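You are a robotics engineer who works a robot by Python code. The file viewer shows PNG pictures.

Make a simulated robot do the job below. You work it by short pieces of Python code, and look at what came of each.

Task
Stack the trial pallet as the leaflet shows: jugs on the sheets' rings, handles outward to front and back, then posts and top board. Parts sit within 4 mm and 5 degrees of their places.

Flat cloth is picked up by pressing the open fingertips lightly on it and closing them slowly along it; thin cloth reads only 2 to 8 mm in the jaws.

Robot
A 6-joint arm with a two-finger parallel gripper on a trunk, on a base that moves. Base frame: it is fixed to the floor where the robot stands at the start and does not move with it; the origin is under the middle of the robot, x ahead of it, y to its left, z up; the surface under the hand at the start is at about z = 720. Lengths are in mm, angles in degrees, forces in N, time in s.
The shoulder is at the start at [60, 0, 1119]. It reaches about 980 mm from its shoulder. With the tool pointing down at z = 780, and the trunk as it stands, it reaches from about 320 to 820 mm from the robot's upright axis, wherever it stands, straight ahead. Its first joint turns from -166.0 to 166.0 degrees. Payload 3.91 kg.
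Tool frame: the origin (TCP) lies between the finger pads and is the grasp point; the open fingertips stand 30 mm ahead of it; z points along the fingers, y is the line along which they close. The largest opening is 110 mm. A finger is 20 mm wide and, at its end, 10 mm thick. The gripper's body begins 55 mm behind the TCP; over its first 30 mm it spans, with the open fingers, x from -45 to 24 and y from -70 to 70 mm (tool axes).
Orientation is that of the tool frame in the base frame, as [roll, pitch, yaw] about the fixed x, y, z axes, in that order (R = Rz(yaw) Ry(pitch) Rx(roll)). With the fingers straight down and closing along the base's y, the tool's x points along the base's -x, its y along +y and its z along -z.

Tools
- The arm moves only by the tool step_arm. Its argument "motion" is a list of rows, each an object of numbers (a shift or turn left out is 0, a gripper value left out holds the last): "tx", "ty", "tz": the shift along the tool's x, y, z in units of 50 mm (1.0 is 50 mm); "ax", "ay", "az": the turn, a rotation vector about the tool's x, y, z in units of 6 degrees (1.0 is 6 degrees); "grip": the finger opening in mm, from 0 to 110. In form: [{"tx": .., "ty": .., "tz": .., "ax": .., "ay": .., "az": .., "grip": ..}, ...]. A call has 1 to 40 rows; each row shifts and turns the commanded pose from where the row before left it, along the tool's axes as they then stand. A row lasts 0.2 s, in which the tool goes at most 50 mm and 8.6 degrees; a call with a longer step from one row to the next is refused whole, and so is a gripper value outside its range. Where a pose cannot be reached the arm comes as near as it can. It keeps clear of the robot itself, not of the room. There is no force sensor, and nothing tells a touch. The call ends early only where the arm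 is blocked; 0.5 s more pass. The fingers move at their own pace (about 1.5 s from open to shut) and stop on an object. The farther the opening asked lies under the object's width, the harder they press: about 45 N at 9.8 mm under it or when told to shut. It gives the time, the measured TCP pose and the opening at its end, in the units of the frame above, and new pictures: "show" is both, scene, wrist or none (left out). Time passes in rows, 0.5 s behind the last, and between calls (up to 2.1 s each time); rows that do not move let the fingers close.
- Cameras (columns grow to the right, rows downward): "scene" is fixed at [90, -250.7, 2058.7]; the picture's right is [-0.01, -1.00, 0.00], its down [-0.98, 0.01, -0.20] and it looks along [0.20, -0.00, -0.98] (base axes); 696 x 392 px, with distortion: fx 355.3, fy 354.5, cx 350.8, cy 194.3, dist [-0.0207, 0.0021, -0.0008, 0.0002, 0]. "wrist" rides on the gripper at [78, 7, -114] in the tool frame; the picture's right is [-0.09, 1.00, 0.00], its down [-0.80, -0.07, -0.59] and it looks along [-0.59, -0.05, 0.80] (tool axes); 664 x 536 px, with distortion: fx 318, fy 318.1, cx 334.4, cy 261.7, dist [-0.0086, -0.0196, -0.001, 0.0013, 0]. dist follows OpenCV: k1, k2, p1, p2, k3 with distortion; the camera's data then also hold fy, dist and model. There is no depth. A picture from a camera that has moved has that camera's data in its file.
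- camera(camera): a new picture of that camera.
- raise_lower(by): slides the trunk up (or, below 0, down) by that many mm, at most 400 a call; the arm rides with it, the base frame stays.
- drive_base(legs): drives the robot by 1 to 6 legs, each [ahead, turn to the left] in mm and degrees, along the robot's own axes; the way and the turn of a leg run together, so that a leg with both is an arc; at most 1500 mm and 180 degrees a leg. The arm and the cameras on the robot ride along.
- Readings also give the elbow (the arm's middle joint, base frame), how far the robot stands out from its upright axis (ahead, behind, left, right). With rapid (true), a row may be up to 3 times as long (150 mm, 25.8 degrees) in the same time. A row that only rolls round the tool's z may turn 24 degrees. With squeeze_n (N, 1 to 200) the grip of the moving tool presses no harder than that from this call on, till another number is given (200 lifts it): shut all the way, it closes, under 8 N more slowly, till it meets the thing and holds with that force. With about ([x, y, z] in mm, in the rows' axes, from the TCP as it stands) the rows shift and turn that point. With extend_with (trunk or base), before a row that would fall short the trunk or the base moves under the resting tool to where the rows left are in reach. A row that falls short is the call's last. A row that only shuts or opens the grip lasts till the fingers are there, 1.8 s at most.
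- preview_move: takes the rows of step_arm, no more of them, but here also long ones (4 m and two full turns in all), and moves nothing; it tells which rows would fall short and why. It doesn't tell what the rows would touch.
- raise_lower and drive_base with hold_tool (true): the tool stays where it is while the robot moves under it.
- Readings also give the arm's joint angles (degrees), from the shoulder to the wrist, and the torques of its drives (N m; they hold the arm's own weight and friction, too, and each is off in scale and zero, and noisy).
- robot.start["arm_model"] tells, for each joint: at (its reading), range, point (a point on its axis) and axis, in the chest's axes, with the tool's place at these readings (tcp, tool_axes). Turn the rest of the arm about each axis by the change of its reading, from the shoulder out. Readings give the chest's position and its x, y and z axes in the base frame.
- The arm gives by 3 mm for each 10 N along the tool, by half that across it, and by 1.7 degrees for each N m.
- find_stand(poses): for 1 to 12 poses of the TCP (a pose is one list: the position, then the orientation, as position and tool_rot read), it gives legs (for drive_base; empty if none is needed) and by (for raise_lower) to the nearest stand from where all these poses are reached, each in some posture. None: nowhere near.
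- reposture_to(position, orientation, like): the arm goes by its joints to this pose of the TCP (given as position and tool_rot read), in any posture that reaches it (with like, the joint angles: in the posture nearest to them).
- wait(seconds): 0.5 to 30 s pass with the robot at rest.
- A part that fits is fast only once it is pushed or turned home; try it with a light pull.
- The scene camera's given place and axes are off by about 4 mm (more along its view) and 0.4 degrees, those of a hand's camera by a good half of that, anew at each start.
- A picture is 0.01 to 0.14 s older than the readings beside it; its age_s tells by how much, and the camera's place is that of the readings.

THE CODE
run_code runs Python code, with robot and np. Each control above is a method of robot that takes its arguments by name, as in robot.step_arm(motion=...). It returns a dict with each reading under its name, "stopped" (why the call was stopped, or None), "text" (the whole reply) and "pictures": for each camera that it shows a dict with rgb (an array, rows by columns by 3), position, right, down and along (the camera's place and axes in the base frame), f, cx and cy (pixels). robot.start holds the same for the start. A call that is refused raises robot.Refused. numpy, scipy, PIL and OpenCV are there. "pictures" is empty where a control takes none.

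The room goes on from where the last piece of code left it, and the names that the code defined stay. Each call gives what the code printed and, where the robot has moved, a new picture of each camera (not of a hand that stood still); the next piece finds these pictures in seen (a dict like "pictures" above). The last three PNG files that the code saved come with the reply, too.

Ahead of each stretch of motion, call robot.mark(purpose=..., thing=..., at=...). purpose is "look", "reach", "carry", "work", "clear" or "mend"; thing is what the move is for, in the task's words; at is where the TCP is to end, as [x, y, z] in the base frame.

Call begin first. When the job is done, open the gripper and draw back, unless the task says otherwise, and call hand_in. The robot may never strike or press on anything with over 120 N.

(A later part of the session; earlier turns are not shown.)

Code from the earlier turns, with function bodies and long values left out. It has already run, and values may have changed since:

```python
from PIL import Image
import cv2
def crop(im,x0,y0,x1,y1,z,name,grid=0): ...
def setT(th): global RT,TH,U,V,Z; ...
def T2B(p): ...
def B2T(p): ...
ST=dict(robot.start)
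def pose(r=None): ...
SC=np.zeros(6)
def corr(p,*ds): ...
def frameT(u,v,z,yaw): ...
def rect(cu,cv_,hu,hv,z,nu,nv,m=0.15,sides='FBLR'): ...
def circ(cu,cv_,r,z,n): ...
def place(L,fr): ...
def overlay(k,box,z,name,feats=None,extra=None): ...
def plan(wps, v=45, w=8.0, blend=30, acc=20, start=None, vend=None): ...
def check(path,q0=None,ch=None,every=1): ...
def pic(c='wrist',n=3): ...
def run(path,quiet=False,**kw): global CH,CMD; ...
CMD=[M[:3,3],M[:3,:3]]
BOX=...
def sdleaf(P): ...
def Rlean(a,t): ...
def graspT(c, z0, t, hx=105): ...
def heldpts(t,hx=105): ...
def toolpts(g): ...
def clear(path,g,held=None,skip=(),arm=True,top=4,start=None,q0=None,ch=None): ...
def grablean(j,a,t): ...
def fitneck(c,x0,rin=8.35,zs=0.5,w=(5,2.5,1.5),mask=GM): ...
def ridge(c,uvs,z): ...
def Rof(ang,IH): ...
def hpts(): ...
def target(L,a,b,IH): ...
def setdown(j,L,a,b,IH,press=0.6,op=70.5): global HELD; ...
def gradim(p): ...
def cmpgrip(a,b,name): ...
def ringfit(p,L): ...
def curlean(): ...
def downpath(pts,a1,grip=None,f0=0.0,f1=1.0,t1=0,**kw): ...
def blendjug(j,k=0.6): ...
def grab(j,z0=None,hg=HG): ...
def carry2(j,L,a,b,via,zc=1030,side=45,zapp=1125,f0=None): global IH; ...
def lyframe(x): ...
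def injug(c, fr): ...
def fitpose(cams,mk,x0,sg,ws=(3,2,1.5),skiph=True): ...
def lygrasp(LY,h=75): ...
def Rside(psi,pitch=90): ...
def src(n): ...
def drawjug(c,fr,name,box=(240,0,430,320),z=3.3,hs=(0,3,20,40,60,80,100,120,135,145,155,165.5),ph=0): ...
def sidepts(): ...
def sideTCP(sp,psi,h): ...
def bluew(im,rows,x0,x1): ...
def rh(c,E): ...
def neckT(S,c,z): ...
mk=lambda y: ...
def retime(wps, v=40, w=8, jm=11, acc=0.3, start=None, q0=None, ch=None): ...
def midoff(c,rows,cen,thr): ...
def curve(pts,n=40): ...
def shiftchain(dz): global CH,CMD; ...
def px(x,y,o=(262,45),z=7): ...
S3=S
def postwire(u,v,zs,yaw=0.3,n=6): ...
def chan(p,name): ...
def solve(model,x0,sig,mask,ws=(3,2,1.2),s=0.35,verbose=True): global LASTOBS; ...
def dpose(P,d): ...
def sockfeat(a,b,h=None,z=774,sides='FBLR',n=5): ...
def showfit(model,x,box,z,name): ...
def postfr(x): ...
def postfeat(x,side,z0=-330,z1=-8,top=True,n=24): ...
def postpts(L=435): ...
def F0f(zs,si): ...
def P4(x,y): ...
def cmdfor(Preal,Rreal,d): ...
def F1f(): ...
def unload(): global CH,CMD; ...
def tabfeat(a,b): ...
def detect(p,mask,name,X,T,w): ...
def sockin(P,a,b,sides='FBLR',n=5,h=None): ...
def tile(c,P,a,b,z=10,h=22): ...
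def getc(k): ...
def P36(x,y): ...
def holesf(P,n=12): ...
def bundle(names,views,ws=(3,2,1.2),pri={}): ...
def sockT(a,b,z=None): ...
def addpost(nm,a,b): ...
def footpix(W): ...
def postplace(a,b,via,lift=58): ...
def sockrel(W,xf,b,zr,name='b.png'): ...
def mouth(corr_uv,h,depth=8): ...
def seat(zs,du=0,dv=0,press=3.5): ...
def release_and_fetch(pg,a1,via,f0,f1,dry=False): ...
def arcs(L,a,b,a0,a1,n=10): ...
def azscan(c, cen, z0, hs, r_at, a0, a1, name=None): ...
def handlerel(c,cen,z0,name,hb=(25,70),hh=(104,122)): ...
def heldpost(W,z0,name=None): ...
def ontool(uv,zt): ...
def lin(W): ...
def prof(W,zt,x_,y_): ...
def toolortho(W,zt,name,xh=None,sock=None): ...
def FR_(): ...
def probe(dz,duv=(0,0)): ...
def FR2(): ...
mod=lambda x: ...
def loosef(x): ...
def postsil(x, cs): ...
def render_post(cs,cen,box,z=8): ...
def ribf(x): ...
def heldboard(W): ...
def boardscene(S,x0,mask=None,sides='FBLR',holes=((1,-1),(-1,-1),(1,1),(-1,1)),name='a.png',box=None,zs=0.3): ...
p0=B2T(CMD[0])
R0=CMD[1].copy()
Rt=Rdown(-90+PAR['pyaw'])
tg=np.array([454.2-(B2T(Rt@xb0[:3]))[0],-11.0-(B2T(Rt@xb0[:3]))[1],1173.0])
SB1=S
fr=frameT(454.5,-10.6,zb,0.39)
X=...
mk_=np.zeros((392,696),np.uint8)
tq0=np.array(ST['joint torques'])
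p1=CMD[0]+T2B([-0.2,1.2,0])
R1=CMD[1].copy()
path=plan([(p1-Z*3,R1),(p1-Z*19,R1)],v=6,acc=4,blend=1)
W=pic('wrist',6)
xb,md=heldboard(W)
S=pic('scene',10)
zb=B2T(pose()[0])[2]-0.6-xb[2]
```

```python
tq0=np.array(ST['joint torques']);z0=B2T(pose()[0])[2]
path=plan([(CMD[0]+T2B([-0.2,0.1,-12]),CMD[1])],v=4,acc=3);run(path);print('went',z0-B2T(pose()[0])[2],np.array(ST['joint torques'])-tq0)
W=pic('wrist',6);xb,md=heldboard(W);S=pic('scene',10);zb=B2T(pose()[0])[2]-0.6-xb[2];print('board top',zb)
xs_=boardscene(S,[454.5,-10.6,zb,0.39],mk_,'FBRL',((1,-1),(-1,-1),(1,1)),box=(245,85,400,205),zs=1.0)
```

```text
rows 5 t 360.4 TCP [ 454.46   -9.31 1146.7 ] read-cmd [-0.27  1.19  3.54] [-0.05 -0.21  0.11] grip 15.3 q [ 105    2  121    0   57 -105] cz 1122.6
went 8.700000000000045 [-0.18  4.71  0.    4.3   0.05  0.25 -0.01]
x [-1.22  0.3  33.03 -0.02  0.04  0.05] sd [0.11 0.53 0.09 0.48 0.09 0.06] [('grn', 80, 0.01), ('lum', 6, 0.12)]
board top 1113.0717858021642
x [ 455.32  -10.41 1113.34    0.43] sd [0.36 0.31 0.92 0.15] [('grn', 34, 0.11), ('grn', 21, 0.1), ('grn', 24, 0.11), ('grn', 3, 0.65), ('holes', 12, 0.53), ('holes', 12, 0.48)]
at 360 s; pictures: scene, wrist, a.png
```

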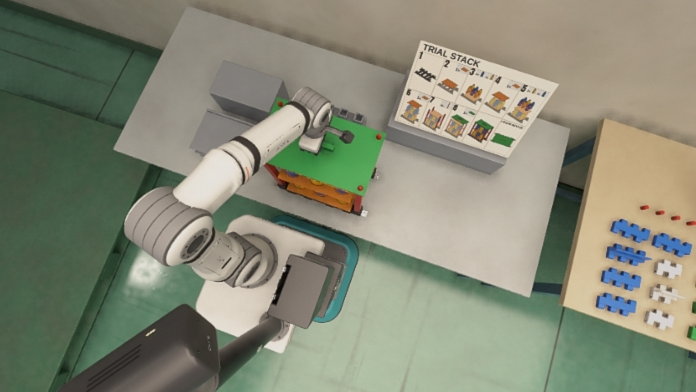

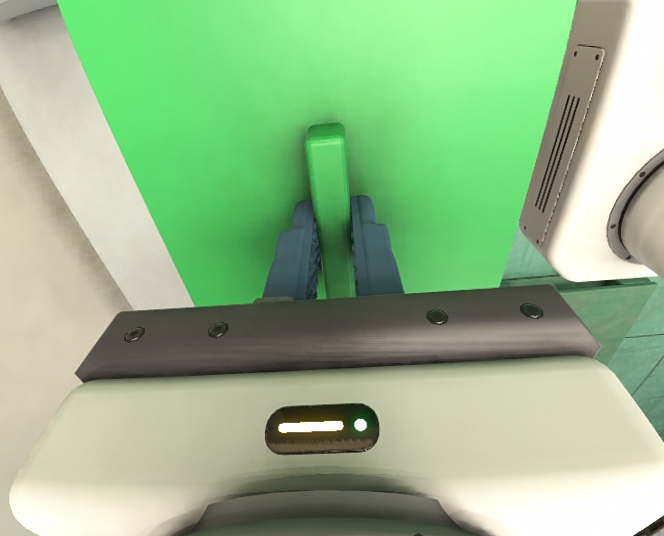

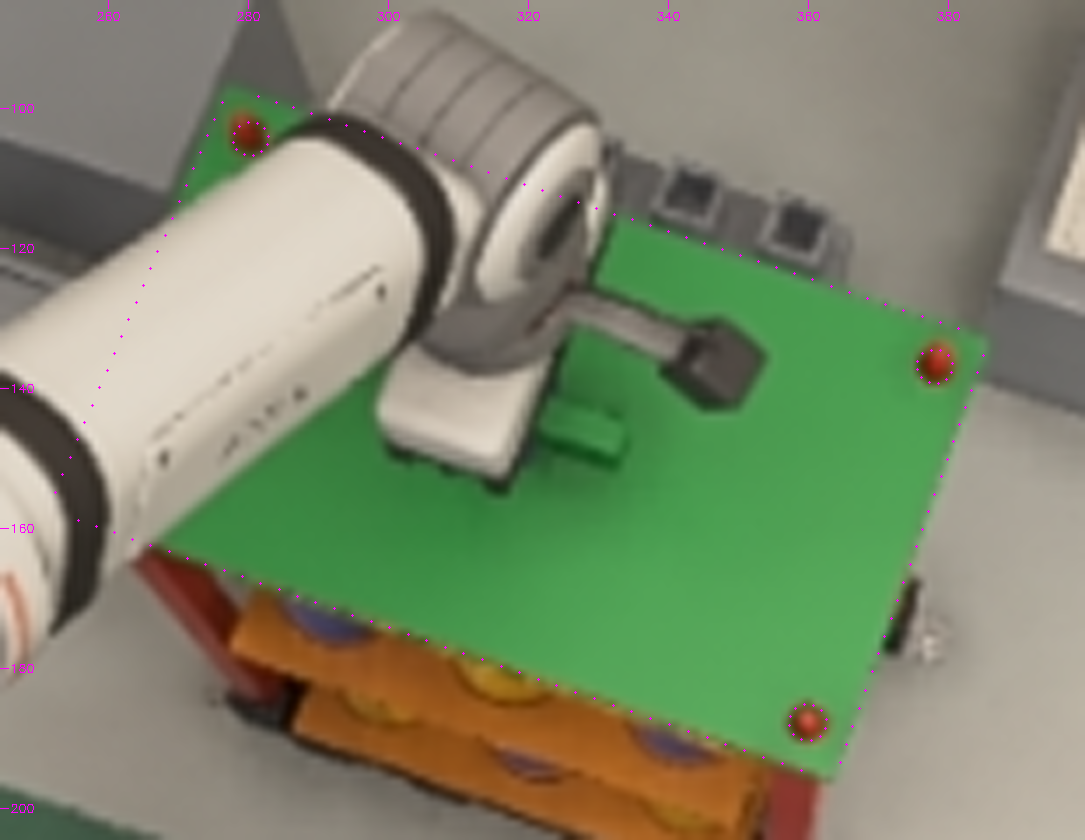

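```python
unload();p0=B2T(CMD[0]);R0=CMD[1].copy();st=[T2B(p0+[0,0,3.5]),R0]
BOX['top']=([357,-177,1100],[552,156,1113.5]);BOX['rib']=([446,-56,1110],[463,36,1139])
path=plan([(T2B([p0[0],p0[1],1205]),R0),(T2B([440,90,1250]),R0),(T2B([410,290,1262]),R0)],v=42,acc=12,blend=18,start=st)
ok=check(path)[0];o=clear(path,48,top=5,start=st);assert ok and o[0][0]>1.5
robot.mark(purpose='clear',thing='top board',at=T2B([410,290,1262]).tolist())
run([(st[0],R0,None),(st[0],R0,48)]+path)
S=pic('scene',12);SF=S;xs_=boardscene(S,[454.8,-10.6,1113,0.39],None,'FBRL',(),box=(245,85,400,225),zs=1.0);crop(S,245,85,400,225,7,'b.png')
A=corr(S,SC);o1=S3['rgb'].astype(float);o2=S['rgb'].astype(float);Image.fromarray(np.vstack([o1,o2]).astype(np.uint8)).resize((1392,1568)).save('c.png')
```

```text
check True rows 13 min [  58.   -7.  108.    0.   58. -105.] max [105.   1. 120.   0.  75. -58.] end [ 58.  -3. 108.   0.  75. -58.] maxstep [6. 2. 3. 0. 4. 6.] 0.0
clear [(6.9, 'fing', 'top', 0.5), (13.4, 'fing', 'stack', 0.5), (15.2, 'fing', 'rib', 0.5), (66.4, 'body', 'rib', 0.5), (91.8, 'body', 'top', 0.5)]
  rows 15 t 364.3 TCP [ 410.27  289.41 1261.7 ] read-cmd [ 0.27 -0.59 -0.3 ] [-0.16 -0.21  0.11] grip 48.1 q [ 58  -4 108   0  75 -58] cz 1122.4
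x [ 455.24  -10.23 1113.96    0.41] sd [0.31 0.32 0.78 0.12] [('grn', 40, 0.12), ('grn', 40, 0.0), ('grn', 24, 0.18), ('grn', 24, 0.19)]
at 364 s; pictures: scene, wrist, a.png, b.png, c.png
```

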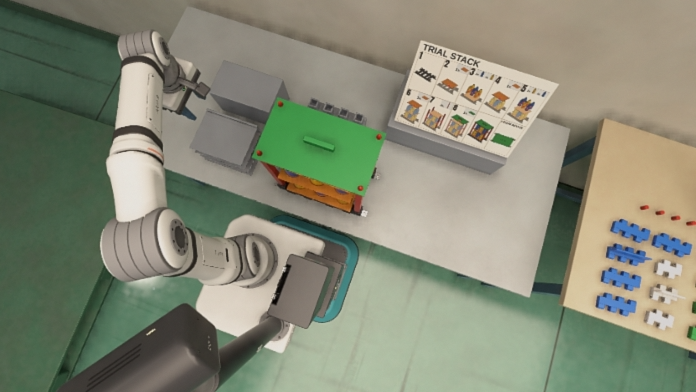

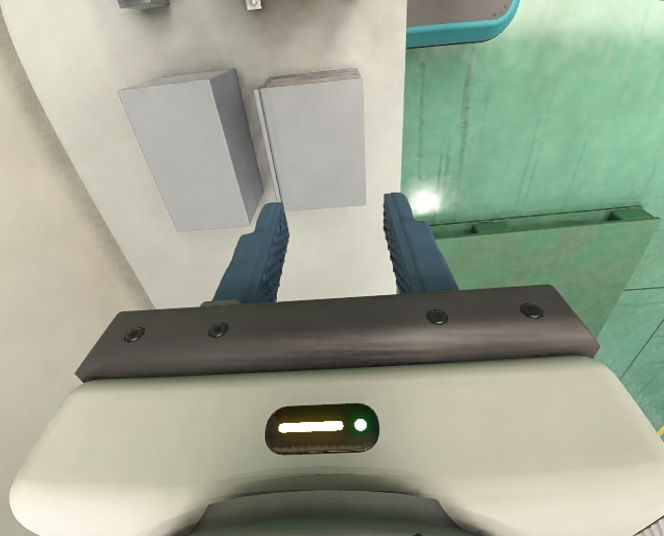

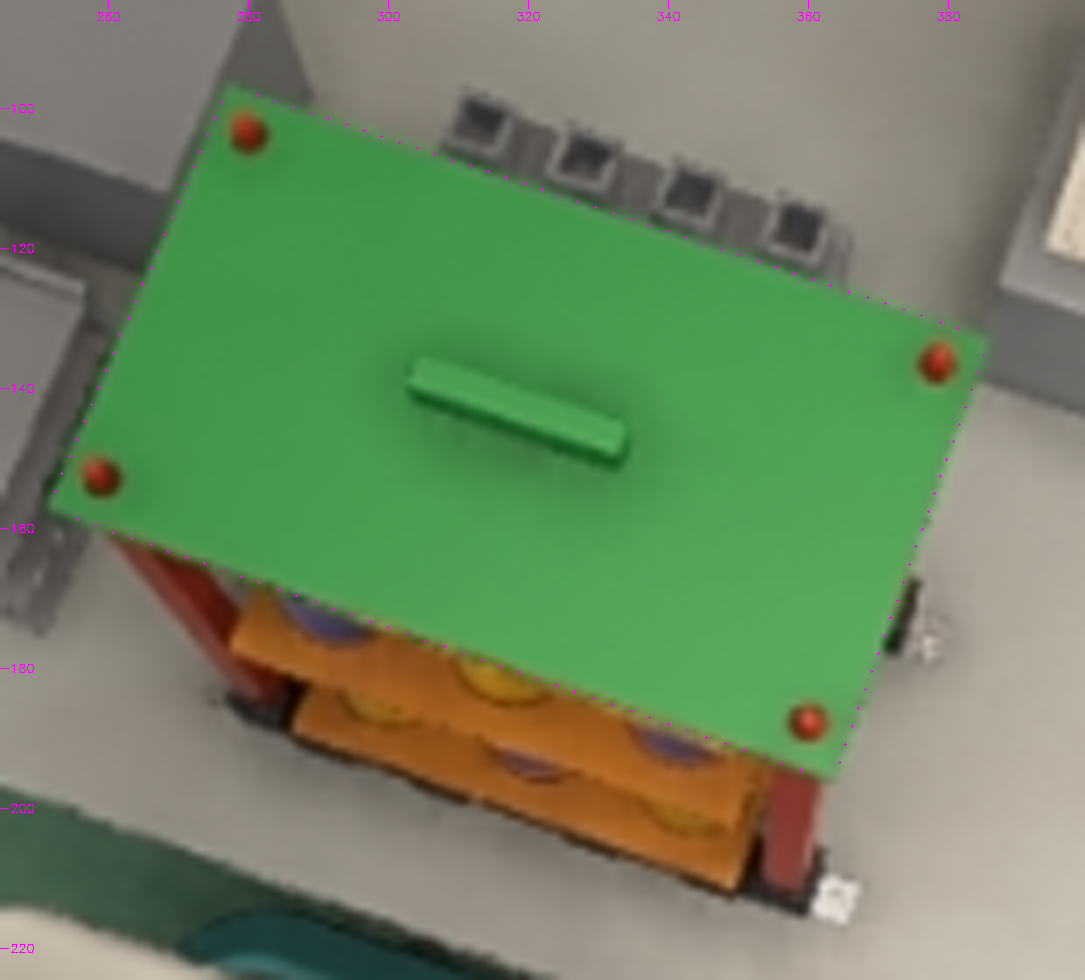

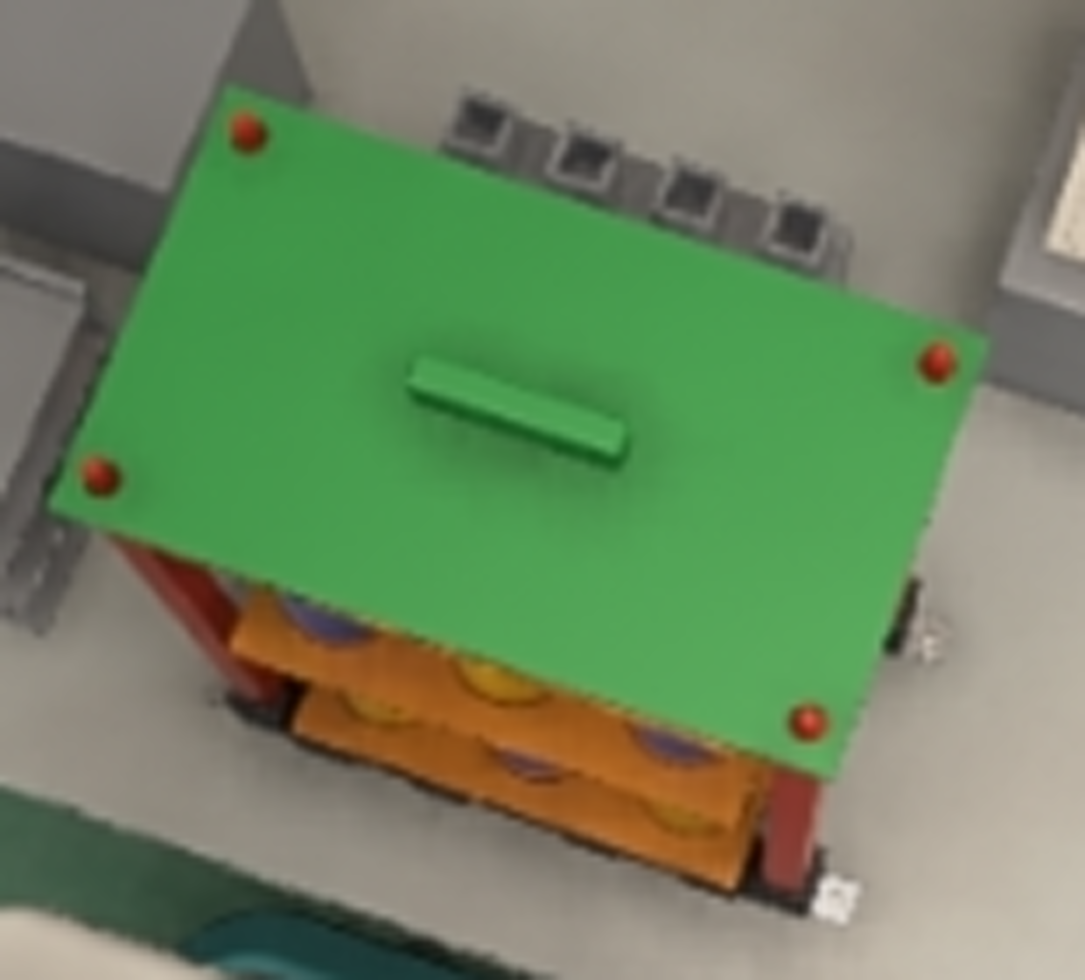

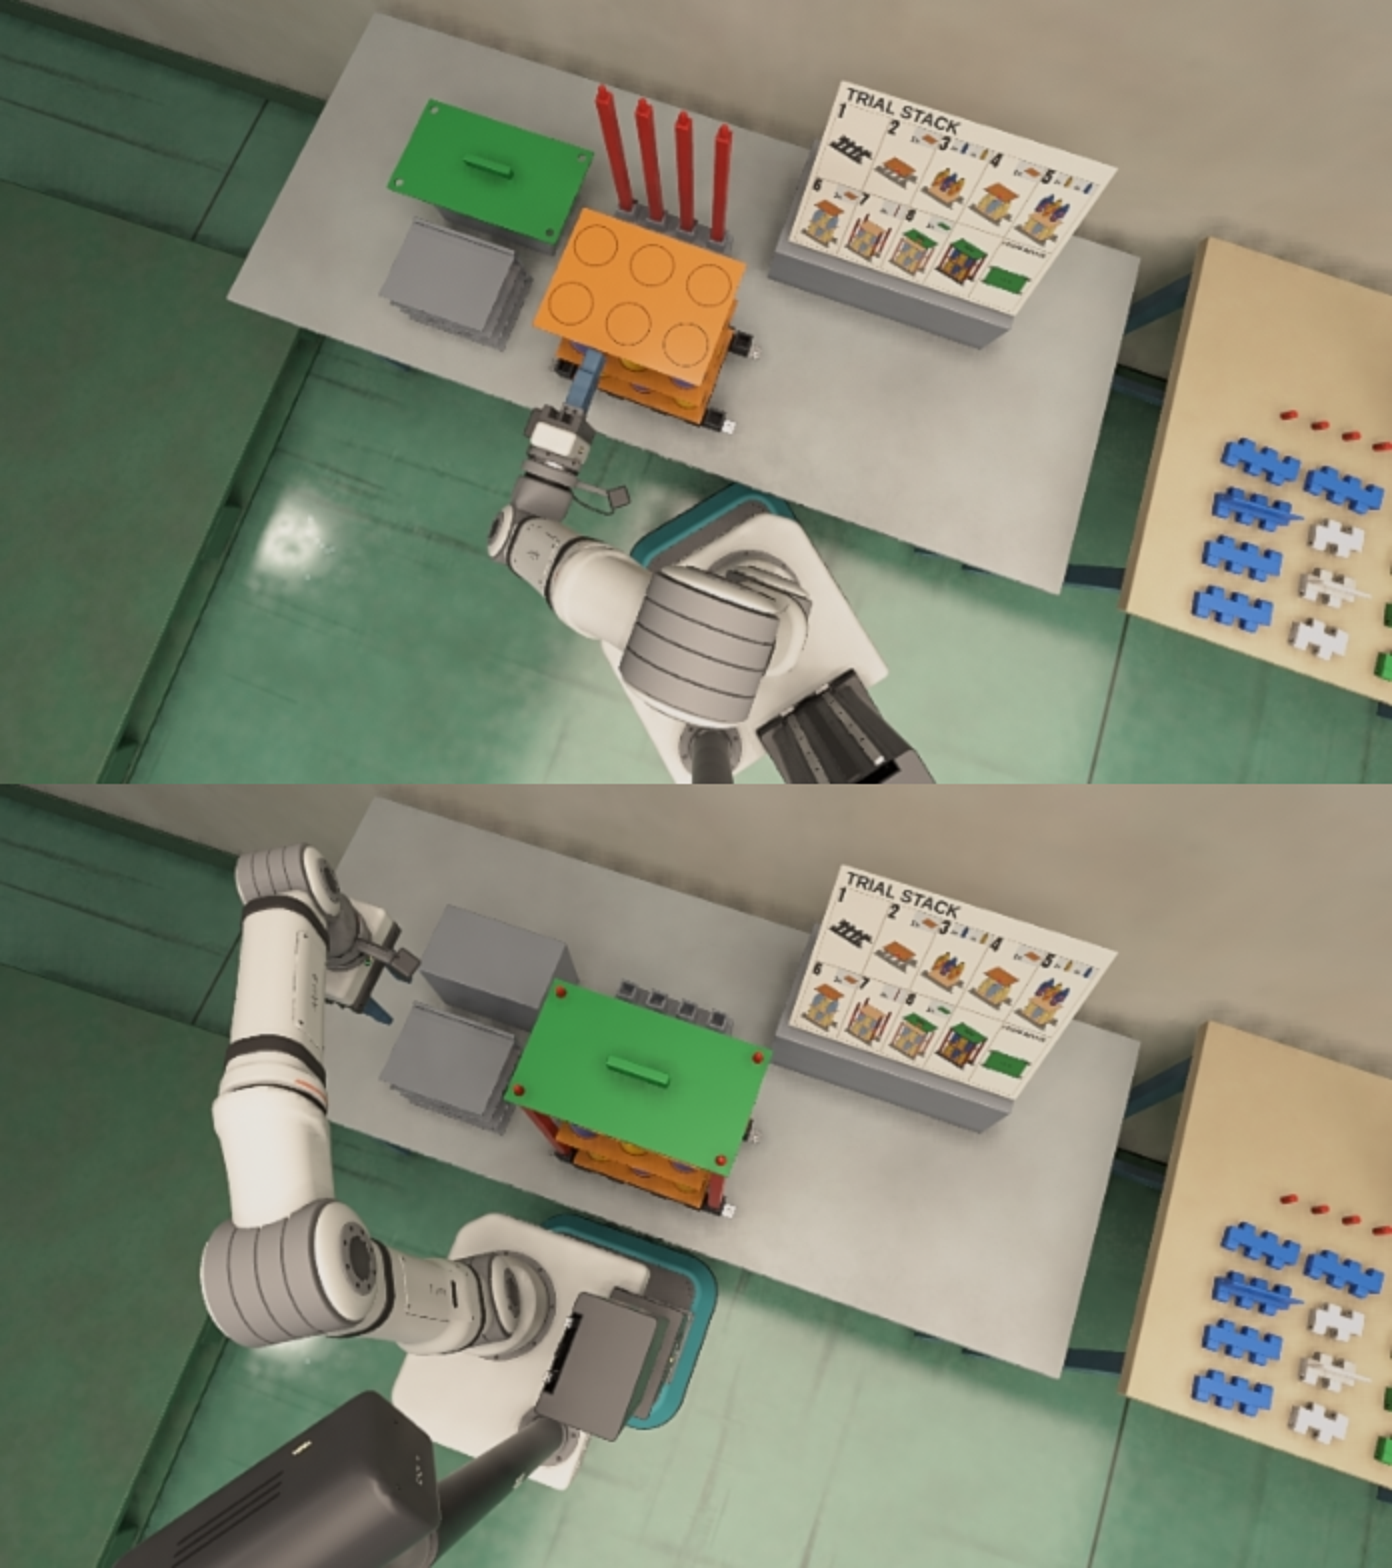

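Request:
hand_in()

```text
Handed in.
```

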